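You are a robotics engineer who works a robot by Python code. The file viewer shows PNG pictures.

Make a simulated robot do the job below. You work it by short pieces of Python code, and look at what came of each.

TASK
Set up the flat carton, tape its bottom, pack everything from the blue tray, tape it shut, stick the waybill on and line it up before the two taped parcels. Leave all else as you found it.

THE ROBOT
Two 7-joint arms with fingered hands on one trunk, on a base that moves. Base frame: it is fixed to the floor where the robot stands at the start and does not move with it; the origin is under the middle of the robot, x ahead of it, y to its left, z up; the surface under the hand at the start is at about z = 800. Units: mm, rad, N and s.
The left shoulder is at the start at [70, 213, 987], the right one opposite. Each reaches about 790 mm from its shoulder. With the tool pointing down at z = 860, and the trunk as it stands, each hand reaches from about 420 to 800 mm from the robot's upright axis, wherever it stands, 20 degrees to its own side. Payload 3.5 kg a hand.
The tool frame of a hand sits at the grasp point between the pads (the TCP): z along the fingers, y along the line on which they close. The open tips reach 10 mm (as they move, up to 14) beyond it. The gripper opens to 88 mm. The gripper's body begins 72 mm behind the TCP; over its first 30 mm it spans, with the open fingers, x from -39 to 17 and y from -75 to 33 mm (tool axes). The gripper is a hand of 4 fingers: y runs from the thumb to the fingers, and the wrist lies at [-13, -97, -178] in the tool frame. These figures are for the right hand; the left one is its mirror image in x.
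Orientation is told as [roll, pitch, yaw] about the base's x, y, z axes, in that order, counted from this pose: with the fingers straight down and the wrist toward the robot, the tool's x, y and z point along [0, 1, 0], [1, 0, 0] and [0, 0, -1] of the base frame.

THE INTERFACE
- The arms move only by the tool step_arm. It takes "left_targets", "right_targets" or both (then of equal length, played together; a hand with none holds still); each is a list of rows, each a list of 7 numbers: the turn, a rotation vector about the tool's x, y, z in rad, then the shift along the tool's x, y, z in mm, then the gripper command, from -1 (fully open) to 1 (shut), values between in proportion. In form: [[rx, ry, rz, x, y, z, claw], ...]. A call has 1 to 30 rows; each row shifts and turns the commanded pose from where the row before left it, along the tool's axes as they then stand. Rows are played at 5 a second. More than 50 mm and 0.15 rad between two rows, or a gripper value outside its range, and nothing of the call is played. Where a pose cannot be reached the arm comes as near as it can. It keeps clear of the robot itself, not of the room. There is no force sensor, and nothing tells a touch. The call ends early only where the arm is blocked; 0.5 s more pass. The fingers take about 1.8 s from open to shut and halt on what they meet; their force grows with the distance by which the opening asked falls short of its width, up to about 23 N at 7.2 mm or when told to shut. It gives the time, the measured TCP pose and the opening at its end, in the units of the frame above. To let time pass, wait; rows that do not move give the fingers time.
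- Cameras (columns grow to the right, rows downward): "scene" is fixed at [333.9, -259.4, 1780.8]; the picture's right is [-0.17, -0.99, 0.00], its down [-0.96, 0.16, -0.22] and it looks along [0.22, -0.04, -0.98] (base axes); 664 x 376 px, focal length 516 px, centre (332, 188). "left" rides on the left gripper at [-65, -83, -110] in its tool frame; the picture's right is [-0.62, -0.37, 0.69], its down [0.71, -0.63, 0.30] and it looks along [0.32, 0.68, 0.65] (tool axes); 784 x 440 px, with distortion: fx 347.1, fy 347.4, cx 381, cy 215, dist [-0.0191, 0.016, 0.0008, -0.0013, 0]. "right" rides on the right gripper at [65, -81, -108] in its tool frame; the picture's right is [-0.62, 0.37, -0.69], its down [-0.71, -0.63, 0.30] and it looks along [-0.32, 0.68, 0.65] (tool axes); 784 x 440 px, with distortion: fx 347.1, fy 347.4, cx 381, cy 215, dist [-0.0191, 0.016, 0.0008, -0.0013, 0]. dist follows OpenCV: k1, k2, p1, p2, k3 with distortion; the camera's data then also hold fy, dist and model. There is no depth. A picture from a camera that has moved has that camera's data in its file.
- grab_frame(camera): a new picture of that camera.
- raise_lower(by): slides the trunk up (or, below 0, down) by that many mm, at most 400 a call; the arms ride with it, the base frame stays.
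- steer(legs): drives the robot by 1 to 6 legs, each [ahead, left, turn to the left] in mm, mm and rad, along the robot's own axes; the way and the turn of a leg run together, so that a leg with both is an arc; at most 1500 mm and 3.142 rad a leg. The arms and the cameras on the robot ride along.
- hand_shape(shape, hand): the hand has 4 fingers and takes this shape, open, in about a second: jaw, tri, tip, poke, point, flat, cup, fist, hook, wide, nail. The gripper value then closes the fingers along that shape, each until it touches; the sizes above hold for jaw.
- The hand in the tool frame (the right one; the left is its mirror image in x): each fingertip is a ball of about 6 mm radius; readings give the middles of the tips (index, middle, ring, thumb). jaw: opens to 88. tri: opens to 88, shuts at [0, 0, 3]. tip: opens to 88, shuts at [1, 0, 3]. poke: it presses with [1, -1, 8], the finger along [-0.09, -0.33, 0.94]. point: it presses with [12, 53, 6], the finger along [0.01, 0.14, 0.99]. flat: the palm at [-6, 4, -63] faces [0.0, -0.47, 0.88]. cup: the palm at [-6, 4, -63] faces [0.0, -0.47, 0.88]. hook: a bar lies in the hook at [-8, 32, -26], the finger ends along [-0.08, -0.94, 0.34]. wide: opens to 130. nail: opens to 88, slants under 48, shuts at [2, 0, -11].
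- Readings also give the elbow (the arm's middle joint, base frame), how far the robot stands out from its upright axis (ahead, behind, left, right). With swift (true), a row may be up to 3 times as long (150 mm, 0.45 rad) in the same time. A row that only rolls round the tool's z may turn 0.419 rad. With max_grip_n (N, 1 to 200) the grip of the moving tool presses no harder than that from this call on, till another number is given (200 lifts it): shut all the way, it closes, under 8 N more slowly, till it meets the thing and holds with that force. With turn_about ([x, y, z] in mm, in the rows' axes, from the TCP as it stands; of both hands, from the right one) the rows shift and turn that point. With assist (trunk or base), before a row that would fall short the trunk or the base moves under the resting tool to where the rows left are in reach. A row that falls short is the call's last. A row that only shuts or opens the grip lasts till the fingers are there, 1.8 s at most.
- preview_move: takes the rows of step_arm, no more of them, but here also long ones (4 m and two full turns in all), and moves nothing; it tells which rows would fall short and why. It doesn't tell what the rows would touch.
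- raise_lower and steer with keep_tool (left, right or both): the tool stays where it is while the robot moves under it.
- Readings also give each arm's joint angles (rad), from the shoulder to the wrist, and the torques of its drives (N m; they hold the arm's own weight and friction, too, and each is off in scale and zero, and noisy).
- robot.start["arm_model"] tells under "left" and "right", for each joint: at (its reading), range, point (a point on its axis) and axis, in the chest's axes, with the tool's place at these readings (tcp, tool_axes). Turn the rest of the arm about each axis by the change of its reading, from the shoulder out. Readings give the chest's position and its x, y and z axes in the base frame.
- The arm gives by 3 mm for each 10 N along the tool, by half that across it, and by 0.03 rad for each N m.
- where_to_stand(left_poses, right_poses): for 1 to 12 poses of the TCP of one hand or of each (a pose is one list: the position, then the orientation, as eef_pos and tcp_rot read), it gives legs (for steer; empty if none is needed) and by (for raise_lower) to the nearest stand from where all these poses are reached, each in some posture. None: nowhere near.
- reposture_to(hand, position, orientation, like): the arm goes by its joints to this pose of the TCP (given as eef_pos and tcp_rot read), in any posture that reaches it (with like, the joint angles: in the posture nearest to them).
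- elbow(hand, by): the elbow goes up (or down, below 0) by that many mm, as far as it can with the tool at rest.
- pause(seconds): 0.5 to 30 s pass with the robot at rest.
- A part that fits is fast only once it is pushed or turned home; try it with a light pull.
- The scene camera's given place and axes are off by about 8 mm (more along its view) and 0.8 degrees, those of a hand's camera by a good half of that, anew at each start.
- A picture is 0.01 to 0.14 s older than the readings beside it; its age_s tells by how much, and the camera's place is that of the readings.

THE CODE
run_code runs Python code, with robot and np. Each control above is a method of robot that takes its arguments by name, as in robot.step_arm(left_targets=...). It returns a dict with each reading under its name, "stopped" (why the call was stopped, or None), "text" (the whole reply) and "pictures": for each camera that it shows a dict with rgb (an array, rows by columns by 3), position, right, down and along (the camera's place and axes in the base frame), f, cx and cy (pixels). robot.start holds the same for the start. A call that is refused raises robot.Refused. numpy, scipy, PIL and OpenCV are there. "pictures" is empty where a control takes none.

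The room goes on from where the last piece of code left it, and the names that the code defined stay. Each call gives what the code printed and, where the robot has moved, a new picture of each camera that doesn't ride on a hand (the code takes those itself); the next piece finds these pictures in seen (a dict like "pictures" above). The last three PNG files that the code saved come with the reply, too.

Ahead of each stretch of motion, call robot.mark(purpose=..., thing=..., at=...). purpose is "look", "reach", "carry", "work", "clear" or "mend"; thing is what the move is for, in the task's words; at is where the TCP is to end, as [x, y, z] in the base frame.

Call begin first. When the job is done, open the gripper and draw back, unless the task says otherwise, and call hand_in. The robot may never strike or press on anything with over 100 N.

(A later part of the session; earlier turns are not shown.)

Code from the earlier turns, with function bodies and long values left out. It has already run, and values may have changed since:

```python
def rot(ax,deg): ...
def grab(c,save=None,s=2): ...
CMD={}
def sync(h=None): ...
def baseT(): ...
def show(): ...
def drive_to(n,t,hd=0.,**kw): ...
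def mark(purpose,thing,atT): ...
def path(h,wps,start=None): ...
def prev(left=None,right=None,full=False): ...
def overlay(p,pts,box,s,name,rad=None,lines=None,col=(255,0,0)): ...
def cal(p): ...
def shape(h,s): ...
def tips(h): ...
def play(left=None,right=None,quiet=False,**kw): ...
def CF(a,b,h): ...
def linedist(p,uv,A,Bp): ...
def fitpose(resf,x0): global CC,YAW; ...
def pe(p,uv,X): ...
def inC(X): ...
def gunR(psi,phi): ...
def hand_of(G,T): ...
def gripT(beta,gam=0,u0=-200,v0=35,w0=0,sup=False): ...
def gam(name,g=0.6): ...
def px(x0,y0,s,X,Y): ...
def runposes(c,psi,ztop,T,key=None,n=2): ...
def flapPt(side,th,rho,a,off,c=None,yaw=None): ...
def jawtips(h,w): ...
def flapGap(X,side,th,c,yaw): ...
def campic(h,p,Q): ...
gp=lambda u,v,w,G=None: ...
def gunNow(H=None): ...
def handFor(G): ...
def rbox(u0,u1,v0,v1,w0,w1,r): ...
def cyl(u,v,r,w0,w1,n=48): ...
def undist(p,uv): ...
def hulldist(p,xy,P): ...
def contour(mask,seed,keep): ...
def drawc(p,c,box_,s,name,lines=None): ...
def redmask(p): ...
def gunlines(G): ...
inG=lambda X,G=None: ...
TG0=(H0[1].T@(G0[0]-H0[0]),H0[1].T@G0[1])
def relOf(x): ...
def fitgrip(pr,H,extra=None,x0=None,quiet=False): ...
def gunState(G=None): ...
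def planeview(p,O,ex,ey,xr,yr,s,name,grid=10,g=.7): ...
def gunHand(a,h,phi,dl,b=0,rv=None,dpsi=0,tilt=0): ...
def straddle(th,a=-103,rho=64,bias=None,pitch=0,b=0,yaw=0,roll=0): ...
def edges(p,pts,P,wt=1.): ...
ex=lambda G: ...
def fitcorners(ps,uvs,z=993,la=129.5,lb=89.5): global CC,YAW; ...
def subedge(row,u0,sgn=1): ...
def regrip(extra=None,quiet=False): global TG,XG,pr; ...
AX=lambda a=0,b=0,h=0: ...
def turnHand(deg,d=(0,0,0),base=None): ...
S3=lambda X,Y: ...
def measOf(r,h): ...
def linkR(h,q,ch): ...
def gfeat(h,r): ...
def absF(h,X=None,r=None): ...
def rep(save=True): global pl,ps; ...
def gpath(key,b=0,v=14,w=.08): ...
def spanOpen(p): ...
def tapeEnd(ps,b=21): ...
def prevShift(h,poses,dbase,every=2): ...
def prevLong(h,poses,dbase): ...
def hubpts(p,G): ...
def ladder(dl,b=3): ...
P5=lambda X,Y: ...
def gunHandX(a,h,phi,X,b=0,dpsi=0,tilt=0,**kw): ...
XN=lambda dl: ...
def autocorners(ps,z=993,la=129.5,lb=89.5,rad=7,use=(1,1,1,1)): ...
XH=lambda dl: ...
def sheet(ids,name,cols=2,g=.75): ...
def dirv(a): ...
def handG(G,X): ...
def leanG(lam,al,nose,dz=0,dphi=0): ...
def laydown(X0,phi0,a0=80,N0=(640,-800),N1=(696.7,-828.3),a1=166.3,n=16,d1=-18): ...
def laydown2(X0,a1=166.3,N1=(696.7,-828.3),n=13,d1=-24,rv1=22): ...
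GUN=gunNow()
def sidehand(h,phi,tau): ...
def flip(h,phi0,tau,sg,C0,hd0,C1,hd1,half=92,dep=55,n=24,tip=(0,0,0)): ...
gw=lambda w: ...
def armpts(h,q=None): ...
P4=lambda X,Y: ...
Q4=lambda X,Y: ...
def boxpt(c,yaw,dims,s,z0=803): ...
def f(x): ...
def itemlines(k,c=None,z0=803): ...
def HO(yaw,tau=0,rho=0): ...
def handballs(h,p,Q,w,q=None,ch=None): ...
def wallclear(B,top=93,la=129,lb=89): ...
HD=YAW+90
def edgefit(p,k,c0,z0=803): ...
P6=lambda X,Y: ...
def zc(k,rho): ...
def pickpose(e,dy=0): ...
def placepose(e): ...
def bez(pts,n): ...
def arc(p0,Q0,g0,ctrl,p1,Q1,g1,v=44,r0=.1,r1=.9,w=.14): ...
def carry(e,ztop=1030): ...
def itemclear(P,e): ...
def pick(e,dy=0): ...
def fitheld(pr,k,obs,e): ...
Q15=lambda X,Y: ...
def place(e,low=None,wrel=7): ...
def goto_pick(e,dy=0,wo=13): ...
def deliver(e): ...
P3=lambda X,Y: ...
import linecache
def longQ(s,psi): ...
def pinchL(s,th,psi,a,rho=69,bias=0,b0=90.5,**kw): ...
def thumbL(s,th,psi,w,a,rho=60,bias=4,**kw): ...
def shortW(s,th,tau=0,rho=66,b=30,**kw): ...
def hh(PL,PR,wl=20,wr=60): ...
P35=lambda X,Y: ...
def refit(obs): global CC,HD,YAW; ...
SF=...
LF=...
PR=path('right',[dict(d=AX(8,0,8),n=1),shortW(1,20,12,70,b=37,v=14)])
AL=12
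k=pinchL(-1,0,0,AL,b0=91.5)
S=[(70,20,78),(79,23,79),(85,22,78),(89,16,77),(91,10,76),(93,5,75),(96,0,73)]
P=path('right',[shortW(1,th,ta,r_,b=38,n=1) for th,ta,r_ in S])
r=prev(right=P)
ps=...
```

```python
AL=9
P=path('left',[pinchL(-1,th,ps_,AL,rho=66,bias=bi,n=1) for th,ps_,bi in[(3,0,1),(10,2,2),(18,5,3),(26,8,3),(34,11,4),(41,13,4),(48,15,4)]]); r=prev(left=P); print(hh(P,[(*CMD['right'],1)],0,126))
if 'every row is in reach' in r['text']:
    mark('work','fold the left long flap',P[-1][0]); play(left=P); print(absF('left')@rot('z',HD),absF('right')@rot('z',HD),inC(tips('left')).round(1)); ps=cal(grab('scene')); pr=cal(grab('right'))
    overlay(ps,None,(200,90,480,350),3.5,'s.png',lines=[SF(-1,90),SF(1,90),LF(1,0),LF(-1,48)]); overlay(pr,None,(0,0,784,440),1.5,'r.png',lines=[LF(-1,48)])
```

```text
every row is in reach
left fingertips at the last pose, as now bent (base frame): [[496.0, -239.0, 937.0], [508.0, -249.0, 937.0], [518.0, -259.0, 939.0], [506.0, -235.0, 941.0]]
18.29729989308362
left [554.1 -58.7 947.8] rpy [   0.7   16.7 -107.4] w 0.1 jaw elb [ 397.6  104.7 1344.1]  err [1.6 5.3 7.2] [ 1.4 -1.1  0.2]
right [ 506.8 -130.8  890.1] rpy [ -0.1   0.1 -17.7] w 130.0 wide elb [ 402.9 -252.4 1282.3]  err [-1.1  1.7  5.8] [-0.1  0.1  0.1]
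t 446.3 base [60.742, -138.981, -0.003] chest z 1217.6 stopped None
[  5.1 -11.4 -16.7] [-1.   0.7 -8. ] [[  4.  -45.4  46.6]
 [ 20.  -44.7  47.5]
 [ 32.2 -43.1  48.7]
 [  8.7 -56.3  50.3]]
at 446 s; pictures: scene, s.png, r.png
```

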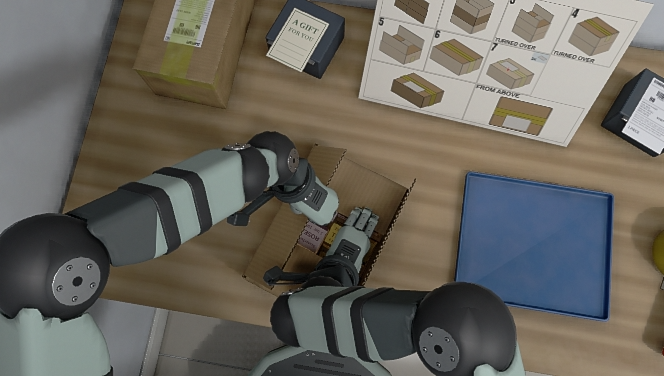

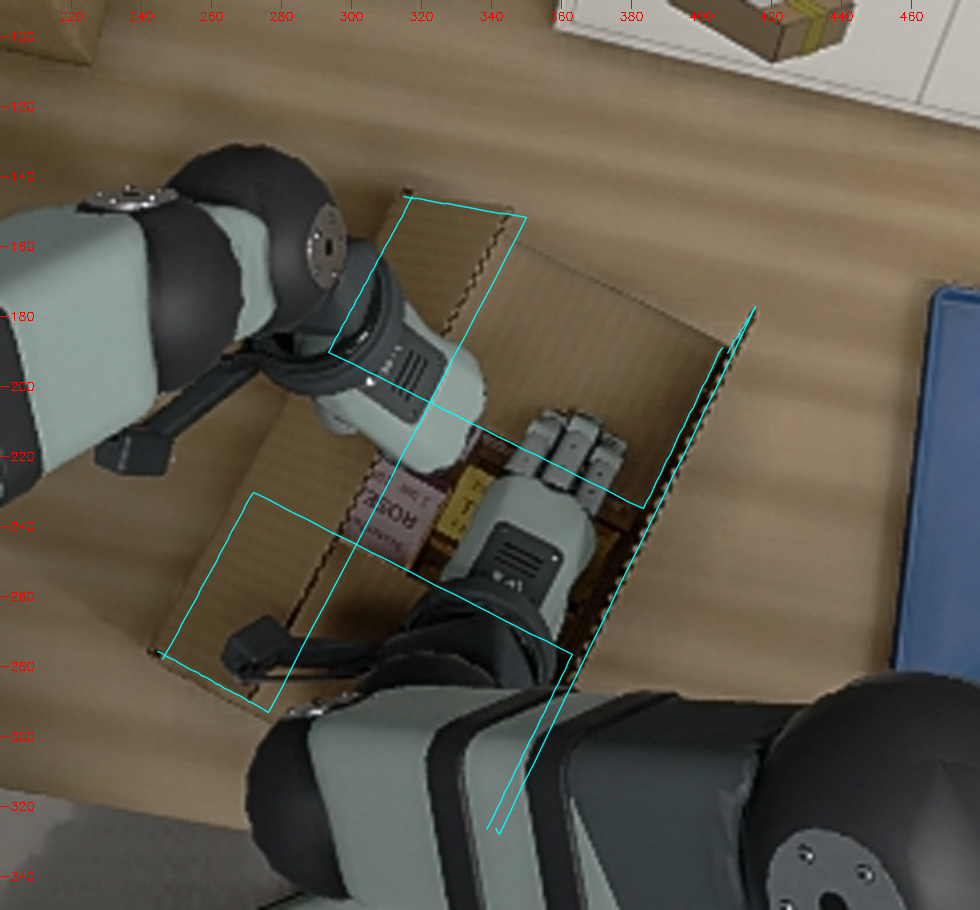

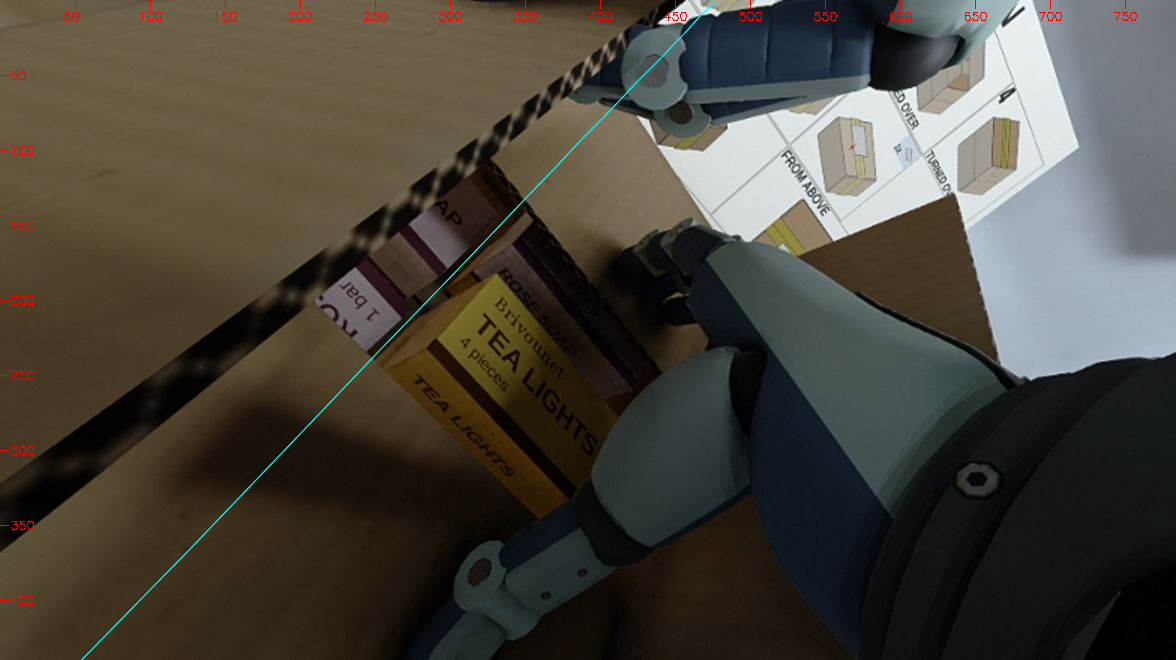

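```python
AR=-60
P=path('right',[dict(d=AX(0,2,30),v=20),dict(d=AX(-20,25,105),v=38)]); print(hh([(*CMD['left'],1)],P,0,126)); r=prev(right=P)
k=pinchL(1,0,0,AR,rho=66,b0=90)
if 'every row is in reach' in r['text']:
    mark('reach','right long flap',k['p']); play(right=P,quiet=True); shape('right','jaw')
    P=path('right',[dict(p=k['p']+[0,0,55],R=k['R'],g=gw(28),v=35,w=.14)]); print(hh([(*CMD['left'],1)],P,0,70)); r=prev(right=P+path('right',[k],start=P[-1]))
    if 'every row is in reach' in r['text']: play(right=P)
    ps=cal(grab('scene')); pr=cal(grab('right')); overlay(ps,None,(200,90,480,350),3.5,'s.png',lines=[SF(-1,90),SF(1,90),LF(1,0),LF(-1,41)]); overlay(pr,None,(0,0,784,440),1.5,'r.png',lines=[LF(1,0),LF(-1,41)])
```

```text
18.085894617761028
every row is in reach
right fingertips at the last pose, as now bent (base frame): [[464.0, -336.0, 1034.0], [457.0, -348.0, 1033.0], [448.0, -359.0, 1035.0], [348.0, -255.0, 1034.0]]
right jaw [[4.7, 50.0, 1.2], [-9.2, 51.6, 2.2], [-22.1, 53.9, -1.2], [0.8, -51.1, 0.7]] 84.2
34.73480609411416
every row is in reach
right fingertips at the last pose, as now bent (base frame): [[394.0, -258.0, 968.0], [406.0, -266.0, 966.0], [419.0, -272.0, 970.0], [336.0, -342.0, 968.0]]
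left [554.2 -61.1 948. ] rpy [   0.8   16.6 -107.4] w 0.1 jaw elb [ 398.4  104.2 1345.1]  err [1.7 2.9 7.4] [ 1.3 -1.2  0.2]
right [ 447.3 -163.6 1022.9] rpy [-0.2  0.  72. ] w 29.3 jaw elb [ 353.4 -495.1 1355.9]  err [0.6 3.7 1.4] [-0.1 -0.2 -0.1]
t 452.2 base [60.775, -139.076, -0.003] chest z 1216.8 stopped None
at 452 s; pictures: scene, s.png, r.png
```

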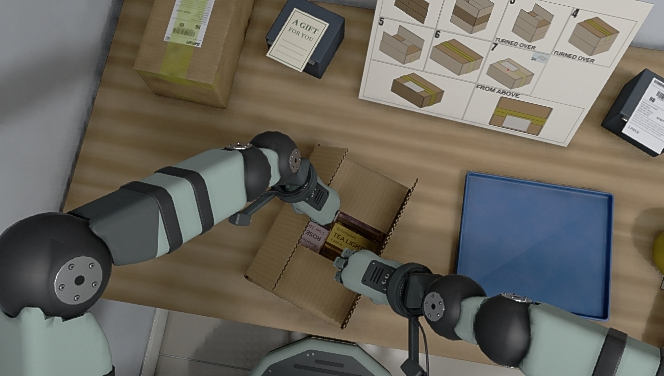

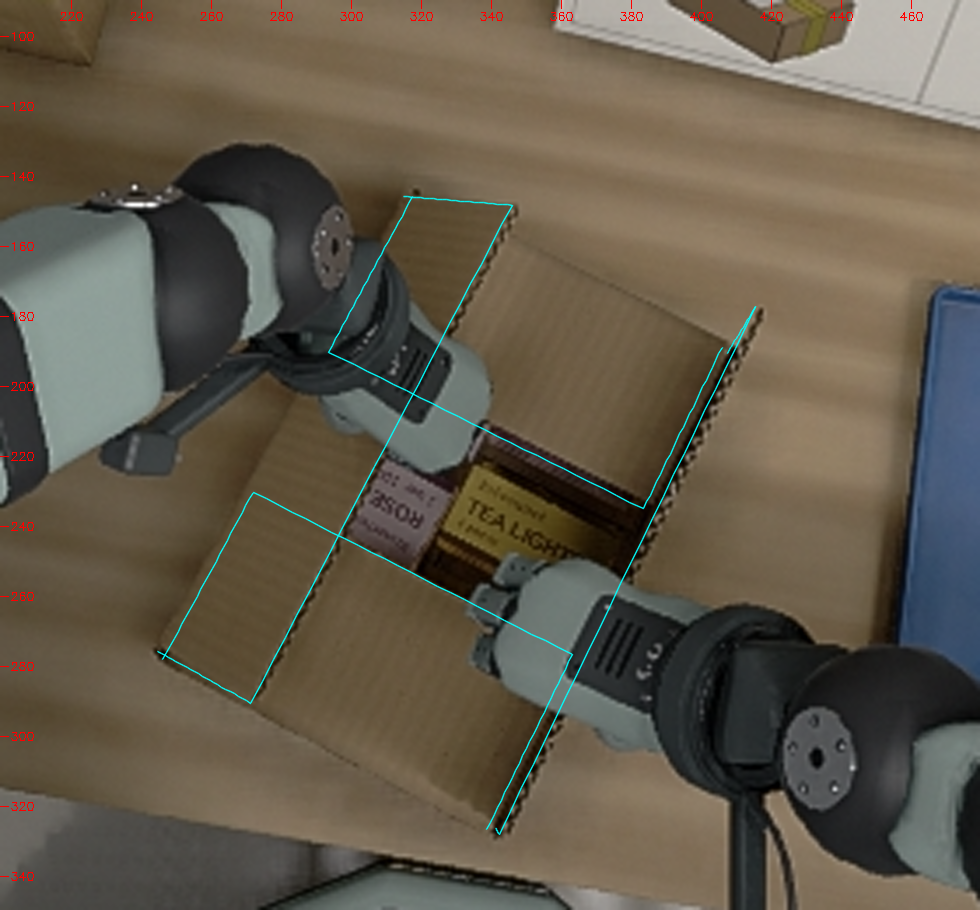

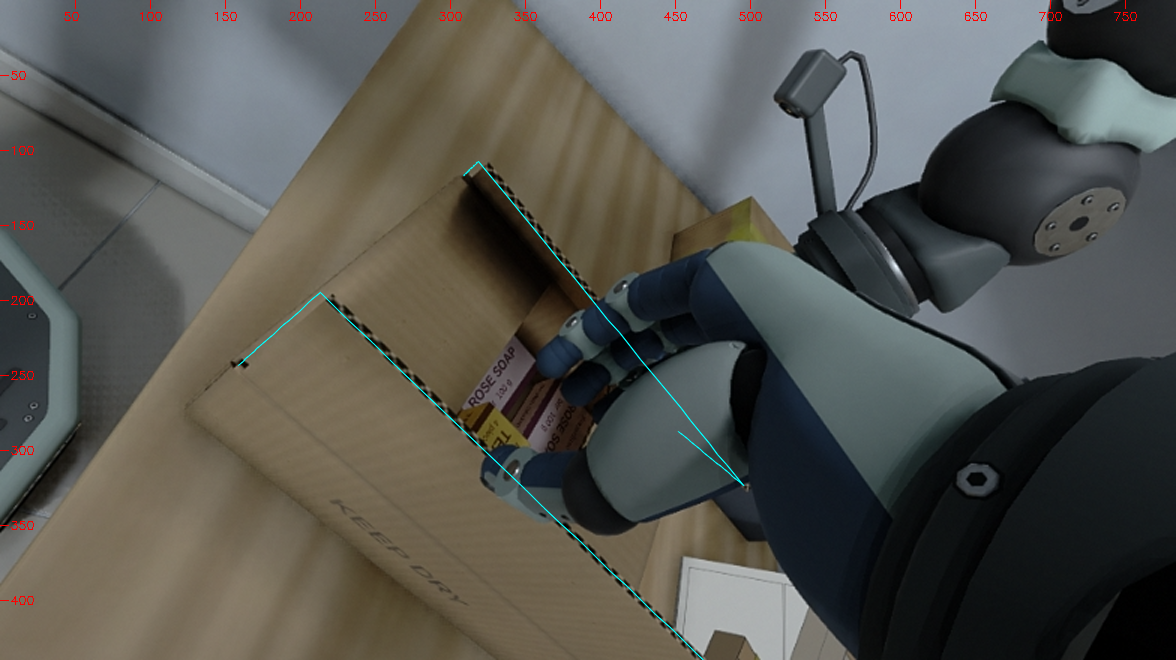

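```python
CC=CF(0,1.5,0); k=pinchL(1,0,0,AR,rho=66,b0=91.5)
play(right=path('right',[dict(**k,v=20),dict(g=1,n=1)]),quiet=True,max_grip_n=23); print(inC(tips('right')).round(1))
SB=[(46,14,6,60),(50,10,16,60),(55,6,24,60),(62,2,32,60),(70,-3,38,60),(78,-8,38,60),(86,-13,38,60),(93,-18,38,60),(93,-24,20,58),(93,-28,4,56)]
P=path('left',[thumbL(-1,th,ps_,w,AL,rho=r_,n=1) for th,ps_,w,r_ in SB]); r=prev(left=P); print(hh(P,[(*CMD['right'],1)],38,0))
if 'every row is in reach' in r['text']:
    mark('work','press the left long flap shut',P[-1][0]); play(left=P); print(absF('left')@rot('z',HD),absF('right')@rot('z',HD),inC(tips('left')).round(1)); ps=cal(grab('scene')); pr=cal(grab('right'))
    overlay(ps,None,(200,90,480,350),3.5,'s.png',lines=[LF(1,0),LF(-1,90)]); overlay(pr,None,(0,0,784,440),1.5,'r.png',lines=[LF(-1,90)])
```

```text
[[-65.8  83.5  67.3]
 [-51.7  84.7  67.3]
 [-37.1  84.8  69.3]
 [-61.4  97.9  68. ]]
every row is in reach
left fingertips at the last pose, as now bent (base frame): [[488.0, -251.0, 903.0], [501.0, -260.0, 904.0], [510.0, -268.0, 907.0], [499.0, -245.0, 898.0]]
46.07102431328595
left [551.  -77.  911.3] rpy [   0.4  -27.7 -108.2] w 20.0 jaw elb [ 402.9  195.3 1196.5]  err [ 2.5 -0.7  6.3] [ 0.2 -0.4 -0.1]
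right [ 445.7 -167.7  967.8] rpy [ 0.1  0.1 72.3] w 1.5 jaw elb [ 374.  -491.6 1320.5]  err [-0.   2.5  1.3] [-0.   0.1  0.2]
t 457.6 base [60.68, -139.109, -0.003] chest z 1215.9 stopped None
[ -0.9  -0.9 -10.1] [ 2.5 -0.4  1.6] [[  6.  -12.1  19.8]
 [ 21.  -15.3  18.6]
 [ 34.4 -16.4  21.6]
 [ 10.4 -32.   14.6]]
at 458 s; pictures: scene, s.png, r.png
```

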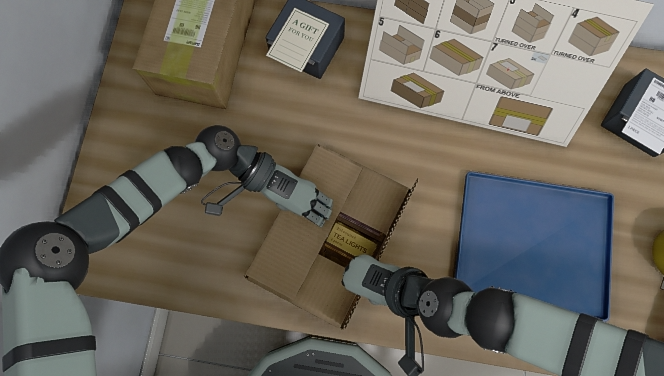

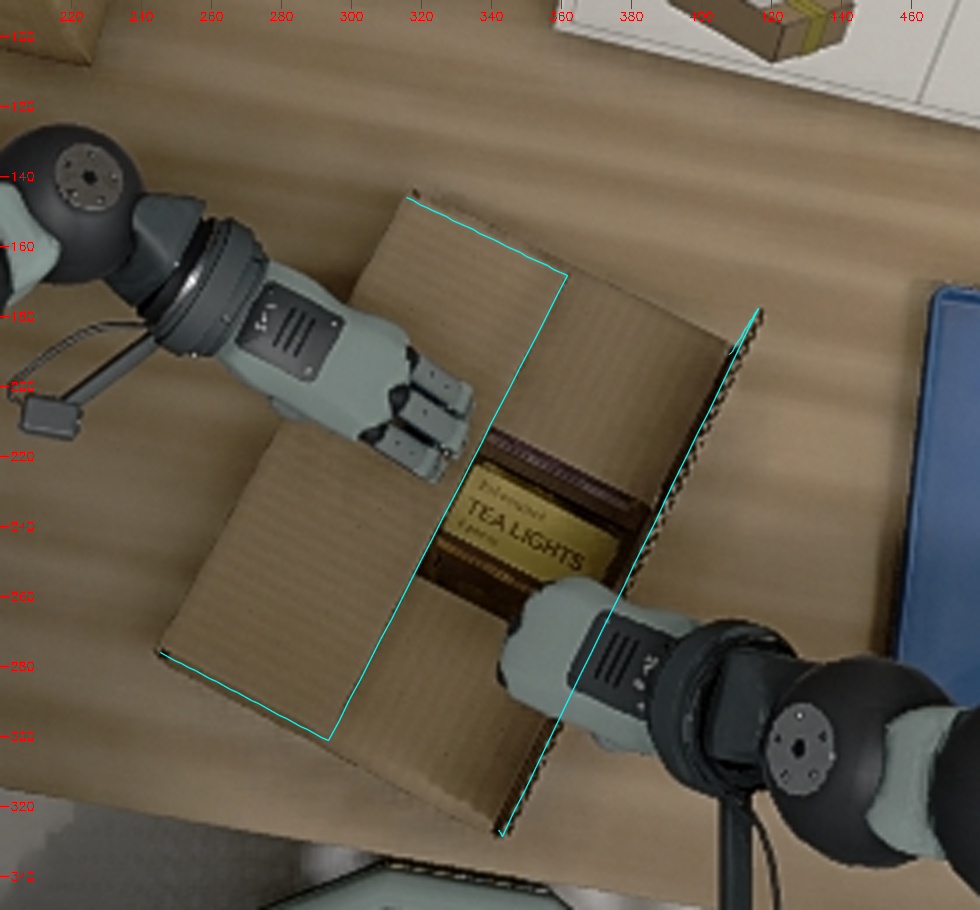

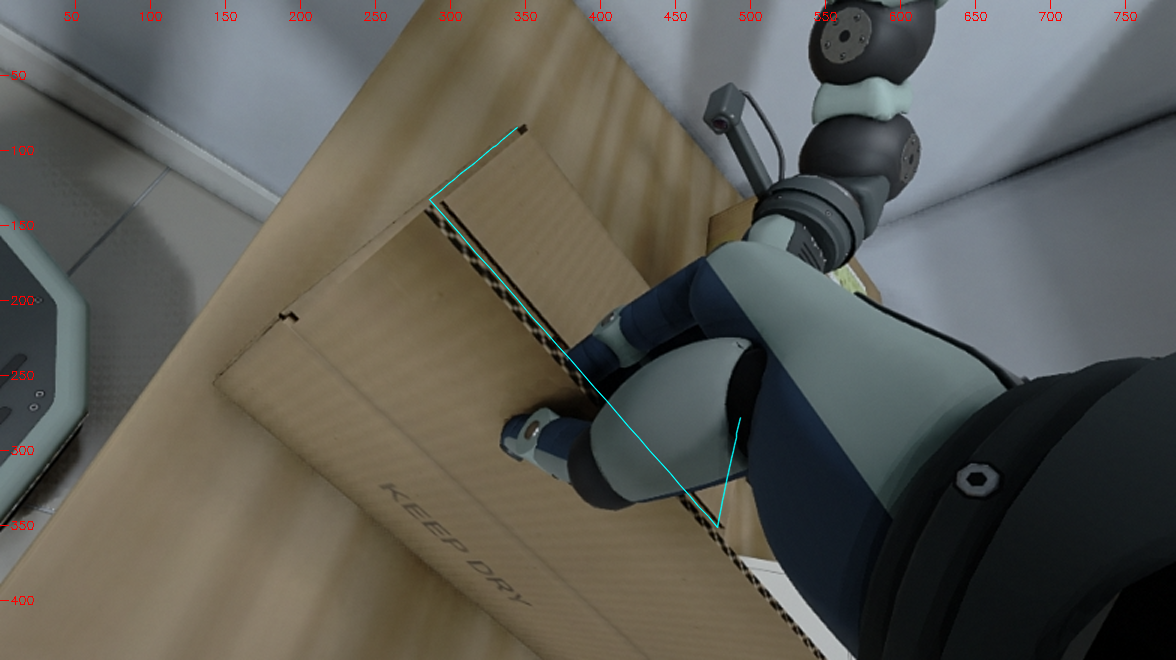

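```python
PA=path('right',[pinchL(1,th,ps_,AR,rho=66,bias=bi,n=1) for th,ps_,bi in[(3,0,1),(10,3,2),(18,6,3),(26,9,3),(34,12,3),(41,14,3),(47,15,3)]])
PB=path('right',[thumbL(1,th,ps_,w,AR,rho=r_,n=1) for th,ps_,w,r_ in SB[:8]+[(96,-18,38,60)]],start=PA[-1]); r=prev(right=PA+PB); print(hh([(*CMD['left'],1)],PA+PB,20,38))
if 'every row is in reach' in r['text']:
    mark('work','fold the right long flap shut',PB[-1][0]); play(right=PA,quiet=True); print(absF('right')@rot('z',HD),inC(tips('right')).round(1)); ps=cal(grab('scene'))
    overlay(ps,None,(200,90,480,350),3.5,'s.png',lines=[LF(1,42),LF(-1,90)])
```

```text
every row is in reach
right fingertips at the last pose, as now bent (base frame): [[415.0, -234.0, 906.0], [424.0, -240.0, 906.0], [436.0, -251.0, 908.0], [411.0, -243.0, 903.0]]
17.36039417890357
[  0.4  11.4 -14.3] [[-63.2  41.9  48.2]
 [-51.5  43.   47.2]
 [-38.   41.2  49.8]
 [-60.1  53.3  51.5]]
at 460 s; pictures: scene, s.png
```

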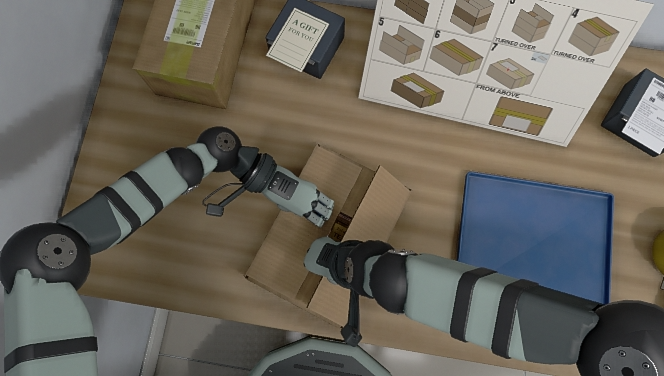

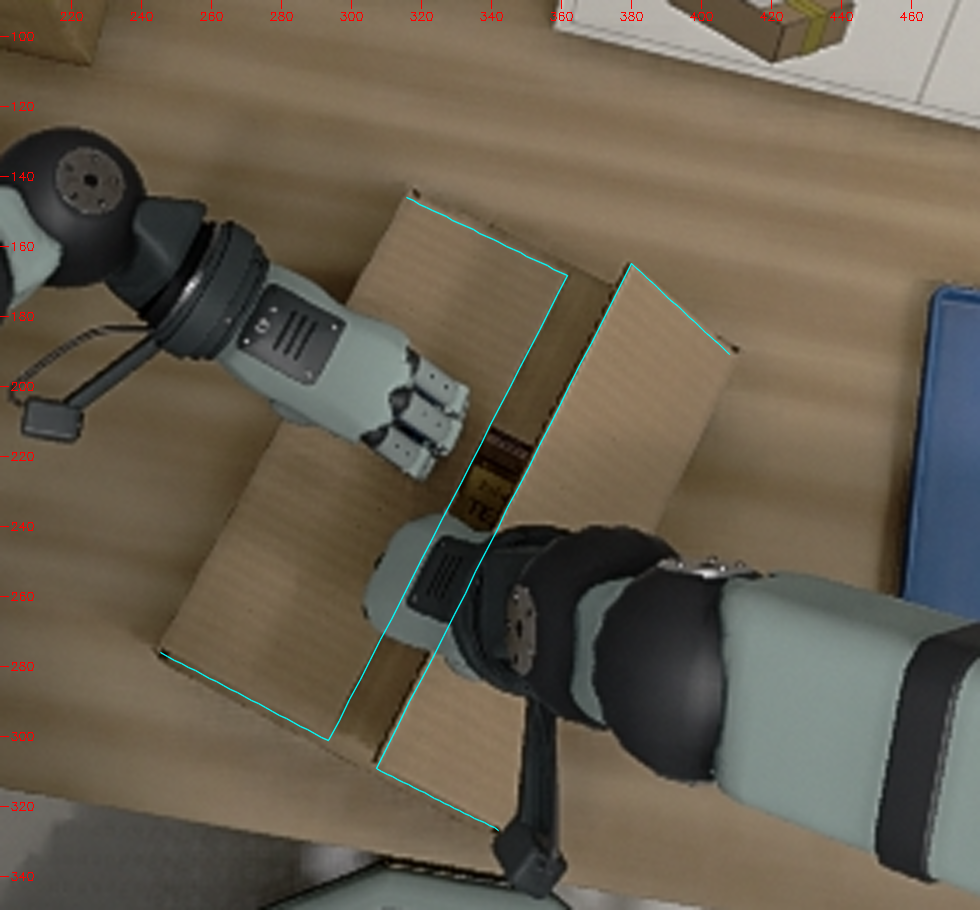

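```python
play(right=PB); print(absF('right')@rot('z',HD),absF('left')@rot('z',HD),inC(tips('right')).round(1),inC(tips('left')).round(1)); ps=cal(grab('scene')); pr=cal(grab('right','r.png',1.5)); pl=cal(grab('left','l.png',1.5))
overlay(ps,None,(200,90,480,350),3.5,'s.png',lines=[LF(1,90),LF(-1,90)])
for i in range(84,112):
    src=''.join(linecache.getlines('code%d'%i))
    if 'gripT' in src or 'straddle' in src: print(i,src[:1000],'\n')
```

```text
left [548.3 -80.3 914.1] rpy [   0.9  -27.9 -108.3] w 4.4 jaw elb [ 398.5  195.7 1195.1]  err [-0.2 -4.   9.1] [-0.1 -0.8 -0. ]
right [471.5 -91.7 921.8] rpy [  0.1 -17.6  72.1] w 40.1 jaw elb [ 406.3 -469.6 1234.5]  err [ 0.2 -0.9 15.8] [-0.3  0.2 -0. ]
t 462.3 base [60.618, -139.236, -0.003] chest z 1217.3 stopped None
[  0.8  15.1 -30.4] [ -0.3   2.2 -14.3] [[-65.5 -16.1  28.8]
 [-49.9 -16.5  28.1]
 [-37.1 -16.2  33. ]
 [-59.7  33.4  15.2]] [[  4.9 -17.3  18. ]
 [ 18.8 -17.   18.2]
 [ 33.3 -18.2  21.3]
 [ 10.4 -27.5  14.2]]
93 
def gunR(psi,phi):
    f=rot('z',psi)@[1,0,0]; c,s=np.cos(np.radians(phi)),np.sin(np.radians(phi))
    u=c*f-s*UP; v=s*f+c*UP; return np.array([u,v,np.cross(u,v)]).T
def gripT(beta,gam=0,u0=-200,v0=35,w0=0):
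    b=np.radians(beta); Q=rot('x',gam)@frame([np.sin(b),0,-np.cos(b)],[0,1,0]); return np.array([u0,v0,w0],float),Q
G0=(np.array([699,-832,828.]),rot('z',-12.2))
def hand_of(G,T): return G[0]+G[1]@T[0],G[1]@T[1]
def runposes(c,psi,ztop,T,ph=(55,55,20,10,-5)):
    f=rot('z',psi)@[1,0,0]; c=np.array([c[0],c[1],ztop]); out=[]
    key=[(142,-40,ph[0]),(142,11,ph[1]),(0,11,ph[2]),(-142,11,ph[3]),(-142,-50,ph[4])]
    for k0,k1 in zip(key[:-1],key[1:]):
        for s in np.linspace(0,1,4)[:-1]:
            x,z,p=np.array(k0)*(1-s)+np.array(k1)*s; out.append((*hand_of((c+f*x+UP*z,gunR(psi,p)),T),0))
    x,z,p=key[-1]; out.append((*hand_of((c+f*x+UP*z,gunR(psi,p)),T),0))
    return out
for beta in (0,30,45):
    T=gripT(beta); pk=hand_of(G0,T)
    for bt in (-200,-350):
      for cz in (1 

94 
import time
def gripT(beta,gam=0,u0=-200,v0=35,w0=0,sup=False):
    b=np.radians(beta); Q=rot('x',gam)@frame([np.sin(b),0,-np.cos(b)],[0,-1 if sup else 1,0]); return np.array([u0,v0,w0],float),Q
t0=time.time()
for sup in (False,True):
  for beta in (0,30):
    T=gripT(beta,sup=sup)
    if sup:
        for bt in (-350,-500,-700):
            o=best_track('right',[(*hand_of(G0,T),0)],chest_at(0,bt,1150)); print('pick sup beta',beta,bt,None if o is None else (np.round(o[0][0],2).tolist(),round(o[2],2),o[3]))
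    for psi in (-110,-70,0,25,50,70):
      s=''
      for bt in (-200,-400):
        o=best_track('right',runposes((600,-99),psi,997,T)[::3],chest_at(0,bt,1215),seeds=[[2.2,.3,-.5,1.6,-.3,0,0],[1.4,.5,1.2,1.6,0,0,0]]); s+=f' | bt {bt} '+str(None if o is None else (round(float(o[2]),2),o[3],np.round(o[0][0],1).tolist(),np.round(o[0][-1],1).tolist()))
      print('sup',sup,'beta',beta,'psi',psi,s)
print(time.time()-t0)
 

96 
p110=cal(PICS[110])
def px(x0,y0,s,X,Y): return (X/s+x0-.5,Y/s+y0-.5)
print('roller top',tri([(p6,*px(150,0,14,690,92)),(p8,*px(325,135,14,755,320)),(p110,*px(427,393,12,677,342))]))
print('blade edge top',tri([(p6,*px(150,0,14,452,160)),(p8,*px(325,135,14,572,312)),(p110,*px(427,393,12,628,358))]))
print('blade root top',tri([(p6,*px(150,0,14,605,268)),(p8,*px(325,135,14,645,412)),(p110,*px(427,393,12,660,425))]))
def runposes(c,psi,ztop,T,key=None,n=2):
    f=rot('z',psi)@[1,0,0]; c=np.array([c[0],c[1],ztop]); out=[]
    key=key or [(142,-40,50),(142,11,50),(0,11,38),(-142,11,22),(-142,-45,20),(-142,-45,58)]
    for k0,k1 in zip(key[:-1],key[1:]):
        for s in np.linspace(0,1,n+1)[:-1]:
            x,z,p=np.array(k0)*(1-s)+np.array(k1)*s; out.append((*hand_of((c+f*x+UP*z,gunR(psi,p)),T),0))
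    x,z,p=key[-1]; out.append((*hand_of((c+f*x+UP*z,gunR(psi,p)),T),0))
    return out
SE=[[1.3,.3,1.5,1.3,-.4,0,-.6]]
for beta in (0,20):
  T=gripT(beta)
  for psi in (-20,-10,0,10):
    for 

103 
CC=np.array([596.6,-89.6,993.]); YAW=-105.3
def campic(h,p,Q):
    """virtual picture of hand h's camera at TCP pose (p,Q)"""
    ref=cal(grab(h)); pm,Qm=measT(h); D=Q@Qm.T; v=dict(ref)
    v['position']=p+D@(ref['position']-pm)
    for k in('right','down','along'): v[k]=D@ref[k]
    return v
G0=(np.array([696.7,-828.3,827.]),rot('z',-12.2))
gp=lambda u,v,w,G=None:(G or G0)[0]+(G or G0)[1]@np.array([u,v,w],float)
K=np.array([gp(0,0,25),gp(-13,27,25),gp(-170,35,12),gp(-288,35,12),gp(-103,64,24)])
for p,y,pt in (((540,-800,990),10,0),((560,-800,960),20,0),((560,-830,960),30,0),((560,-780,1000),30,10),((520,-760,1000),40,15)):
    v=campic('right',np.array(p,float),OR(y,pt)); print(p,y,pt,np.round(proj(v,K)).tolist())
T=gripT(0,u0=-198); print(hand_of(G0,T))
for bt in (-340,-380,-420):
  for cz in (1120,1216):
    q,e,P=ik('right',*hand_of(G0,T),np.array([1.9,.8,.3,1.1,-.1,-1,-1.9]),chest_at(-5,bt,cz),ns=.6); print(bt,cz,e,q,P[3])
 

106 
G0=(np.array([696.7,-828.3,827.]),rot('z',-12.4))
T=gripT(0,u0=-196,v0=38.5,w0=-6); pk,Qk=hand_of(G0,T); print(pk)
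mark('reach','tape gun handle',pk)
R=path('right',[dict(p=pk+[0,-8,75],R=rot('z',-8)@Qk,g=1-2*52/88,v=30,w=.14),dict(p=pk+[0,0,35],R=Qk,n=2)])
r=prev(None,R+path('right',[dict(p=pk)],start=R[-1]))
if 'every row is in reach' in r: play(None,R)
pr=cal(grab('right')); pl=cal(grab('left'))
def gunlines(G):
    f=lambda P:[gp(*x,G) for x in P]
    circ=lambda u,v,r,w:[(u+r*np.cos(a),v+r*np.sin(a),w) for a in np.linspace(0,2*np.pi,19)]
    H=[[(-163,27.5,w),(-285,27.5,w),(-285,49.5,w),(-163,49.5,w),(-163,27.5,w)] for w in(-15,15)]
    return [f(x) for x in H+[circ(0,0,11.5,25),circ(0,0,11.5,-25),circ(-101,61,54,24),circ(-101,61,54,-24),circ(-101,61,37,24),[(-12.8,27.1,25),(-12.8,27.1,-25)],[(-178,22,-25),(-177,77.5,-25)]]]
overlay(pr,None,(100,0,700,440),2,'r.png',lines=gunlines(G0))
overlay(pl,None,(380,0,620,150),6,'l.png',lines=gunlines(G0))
at 462 s; pictures: scene, r.png, l.png, s.png
```

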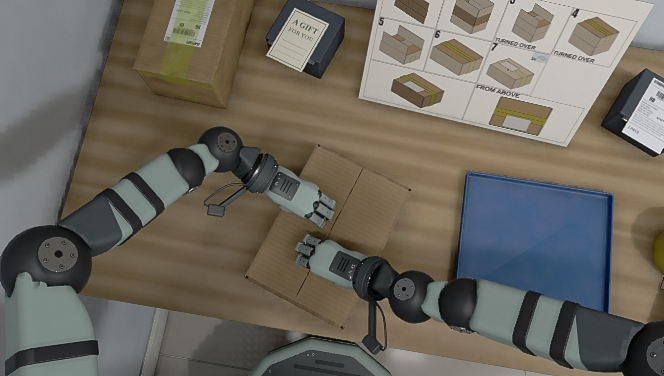

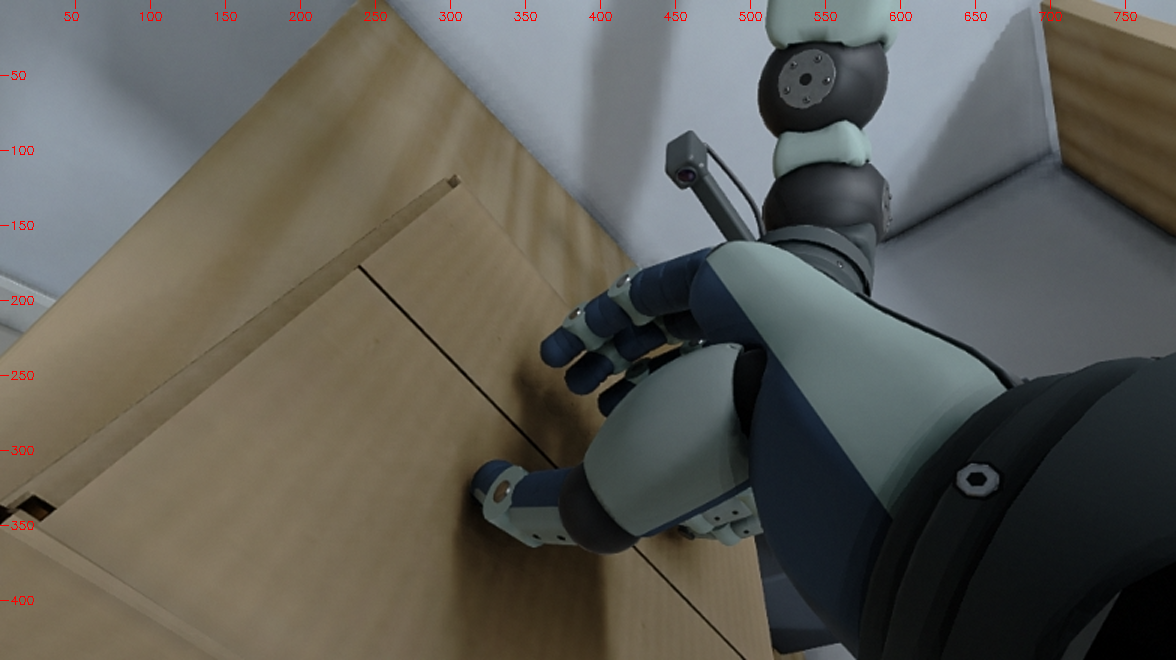

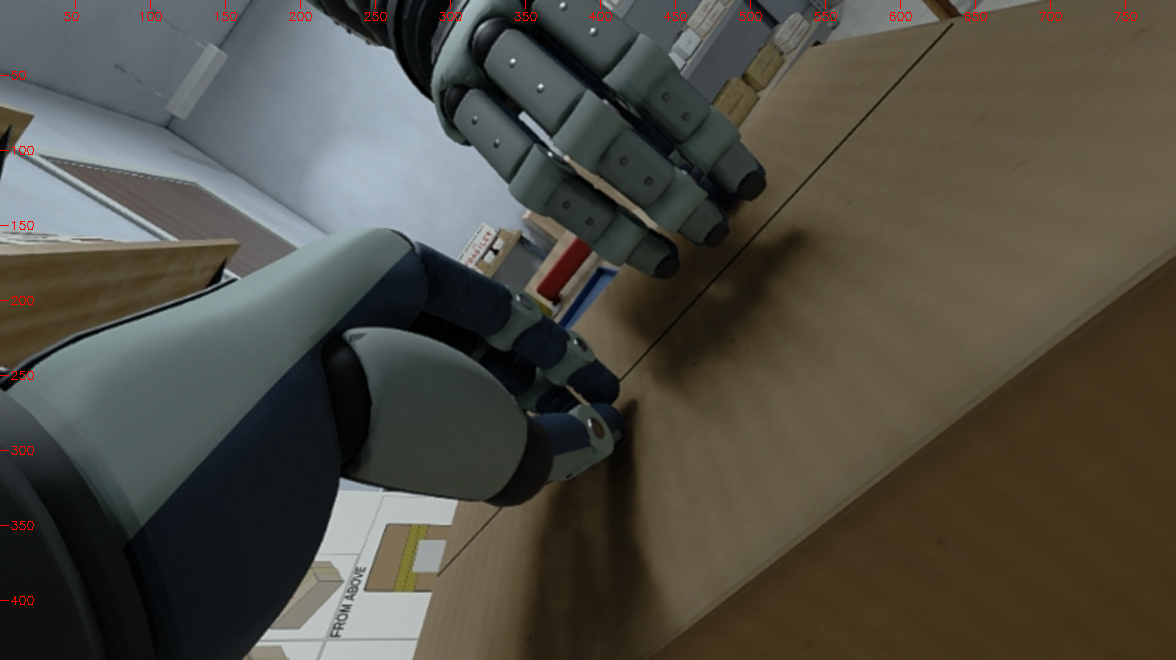

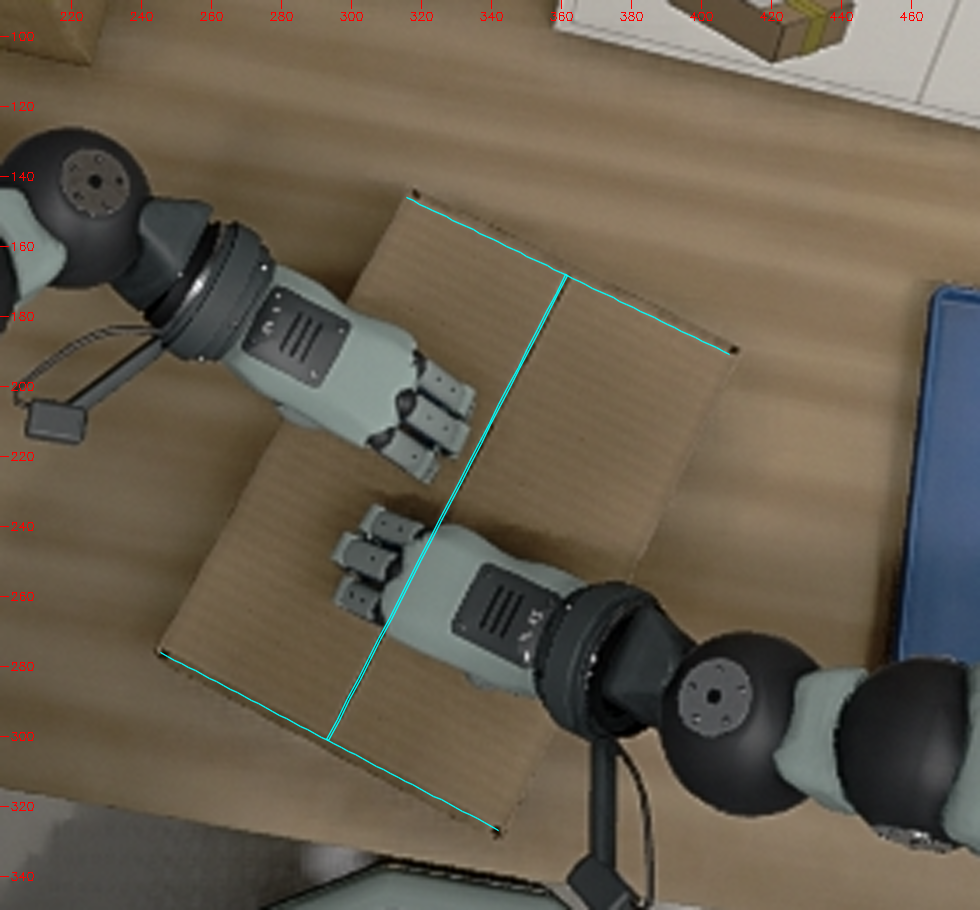

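```python
CC=np.array([CC[0],CC[1],897.]); XP=np.array([0,19,0,0,0,0.])
GUN=(np.array([GUN[0][0],GUN[0][1],827.]),rot('z',np.degrees(np.arctan2(GUN[1][1,0],GUN[1][0,0])))); pk,Qk=handG(GUN,XP); print(pk,TG0)
b0=np.array(baseT()[:2]); B2=np.array([10,-530]); B3=np.array([-85,-165])
preL=CF(-95,0,128)+np.array([*(b0-B3),95]); preR=pk+np.array([*(b0-B2),115])
PL=path('left',[dict(d=AX(0,-3,30),v=15),dict(d=AX(0,-8,70),v=30),dict(p=preL,R=longQ(-1,0),g=gw(68),v=35)])
PR=path('right',[dict(d=AX(0,3,36),n=2),dict(d=AX(0,8,70),v=30),dict(p=CF(-20,190,110),R=HO(70,-5,10),v=40),dict(p=preR,R=Qk,g=gw(52),v=40)])
print(len(PL),len(PR),hh(PL,PR,30,40)); r=prev(PL,PR)
if 'every row is in reach' in r['text']:
    mark('clear','let go of the creased flaps',PR[4][0]); play(PL[:5],PR[:5],quiet=True); mark('reach','tape gun handle',pk); play(PL[5:],PR[5:],quiet=True)
    r=drive_to(*B2); print(r['stopped']); show(); ps=cal(grab('scene')); pr=cal(grab('right')); pl=cal(grab('left'))
    overlay(ps,None,(200,90,480,350),3.5,'s.png',lines=[LF(1,45),LF(-1,45)]); overlay(pr,None,(0,0,784,440),2,'r.png',lines=gunlines(GUN)); overlay(pl,None,(0,0,784,440),2,'l.png',lines=gunlines(GUN))
```

```text
[ 509.8 -748.8  819.9] (array([-199.4,  -39.4,   -6.6]), array([[-1., -0.,  0.],
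       [-0.,  1., -0.],
       [-0., -0., -1.]]))
11 15 17.955860475700185
every row is in reach
left fingertips at the last pose, as now bent (base frame): [[530.0, -239.0, 1117.0], [541.0, -247.0, 1117.0], [552.0, -255.0, 1120.0], [540.0, -233.0, 1119.0]]
right fingertips at the last pose, as now bent (base frame): [[425.0, -496.0, 932.0], [436.0, -504.0, 936.0], [446.0, -510.0, 944.0], [397.0, -540.0, 936.0]]
None
left [ 532.6 -447.8 1119.2] rpy [   0.1   -0.  -108.3] w 68.0 jaw elb [ 312.3 -237.5 1380. ]  err [0. 0. 0.] [0. 0. 0.]
right [ 504.3 -755.6  938.4] rpy [-18.6   0.6  72.7] w 50.2 jaw elb [ 245.6 -979.7 1287. ]  err [0. 0. 0.] [0. 0. 0.]
t 470.8 base [10.275, -530.454, -0.012] chest z 1215.5 stopped None
at 471 s; pictures: scene, s.png, r.png, l.png
```

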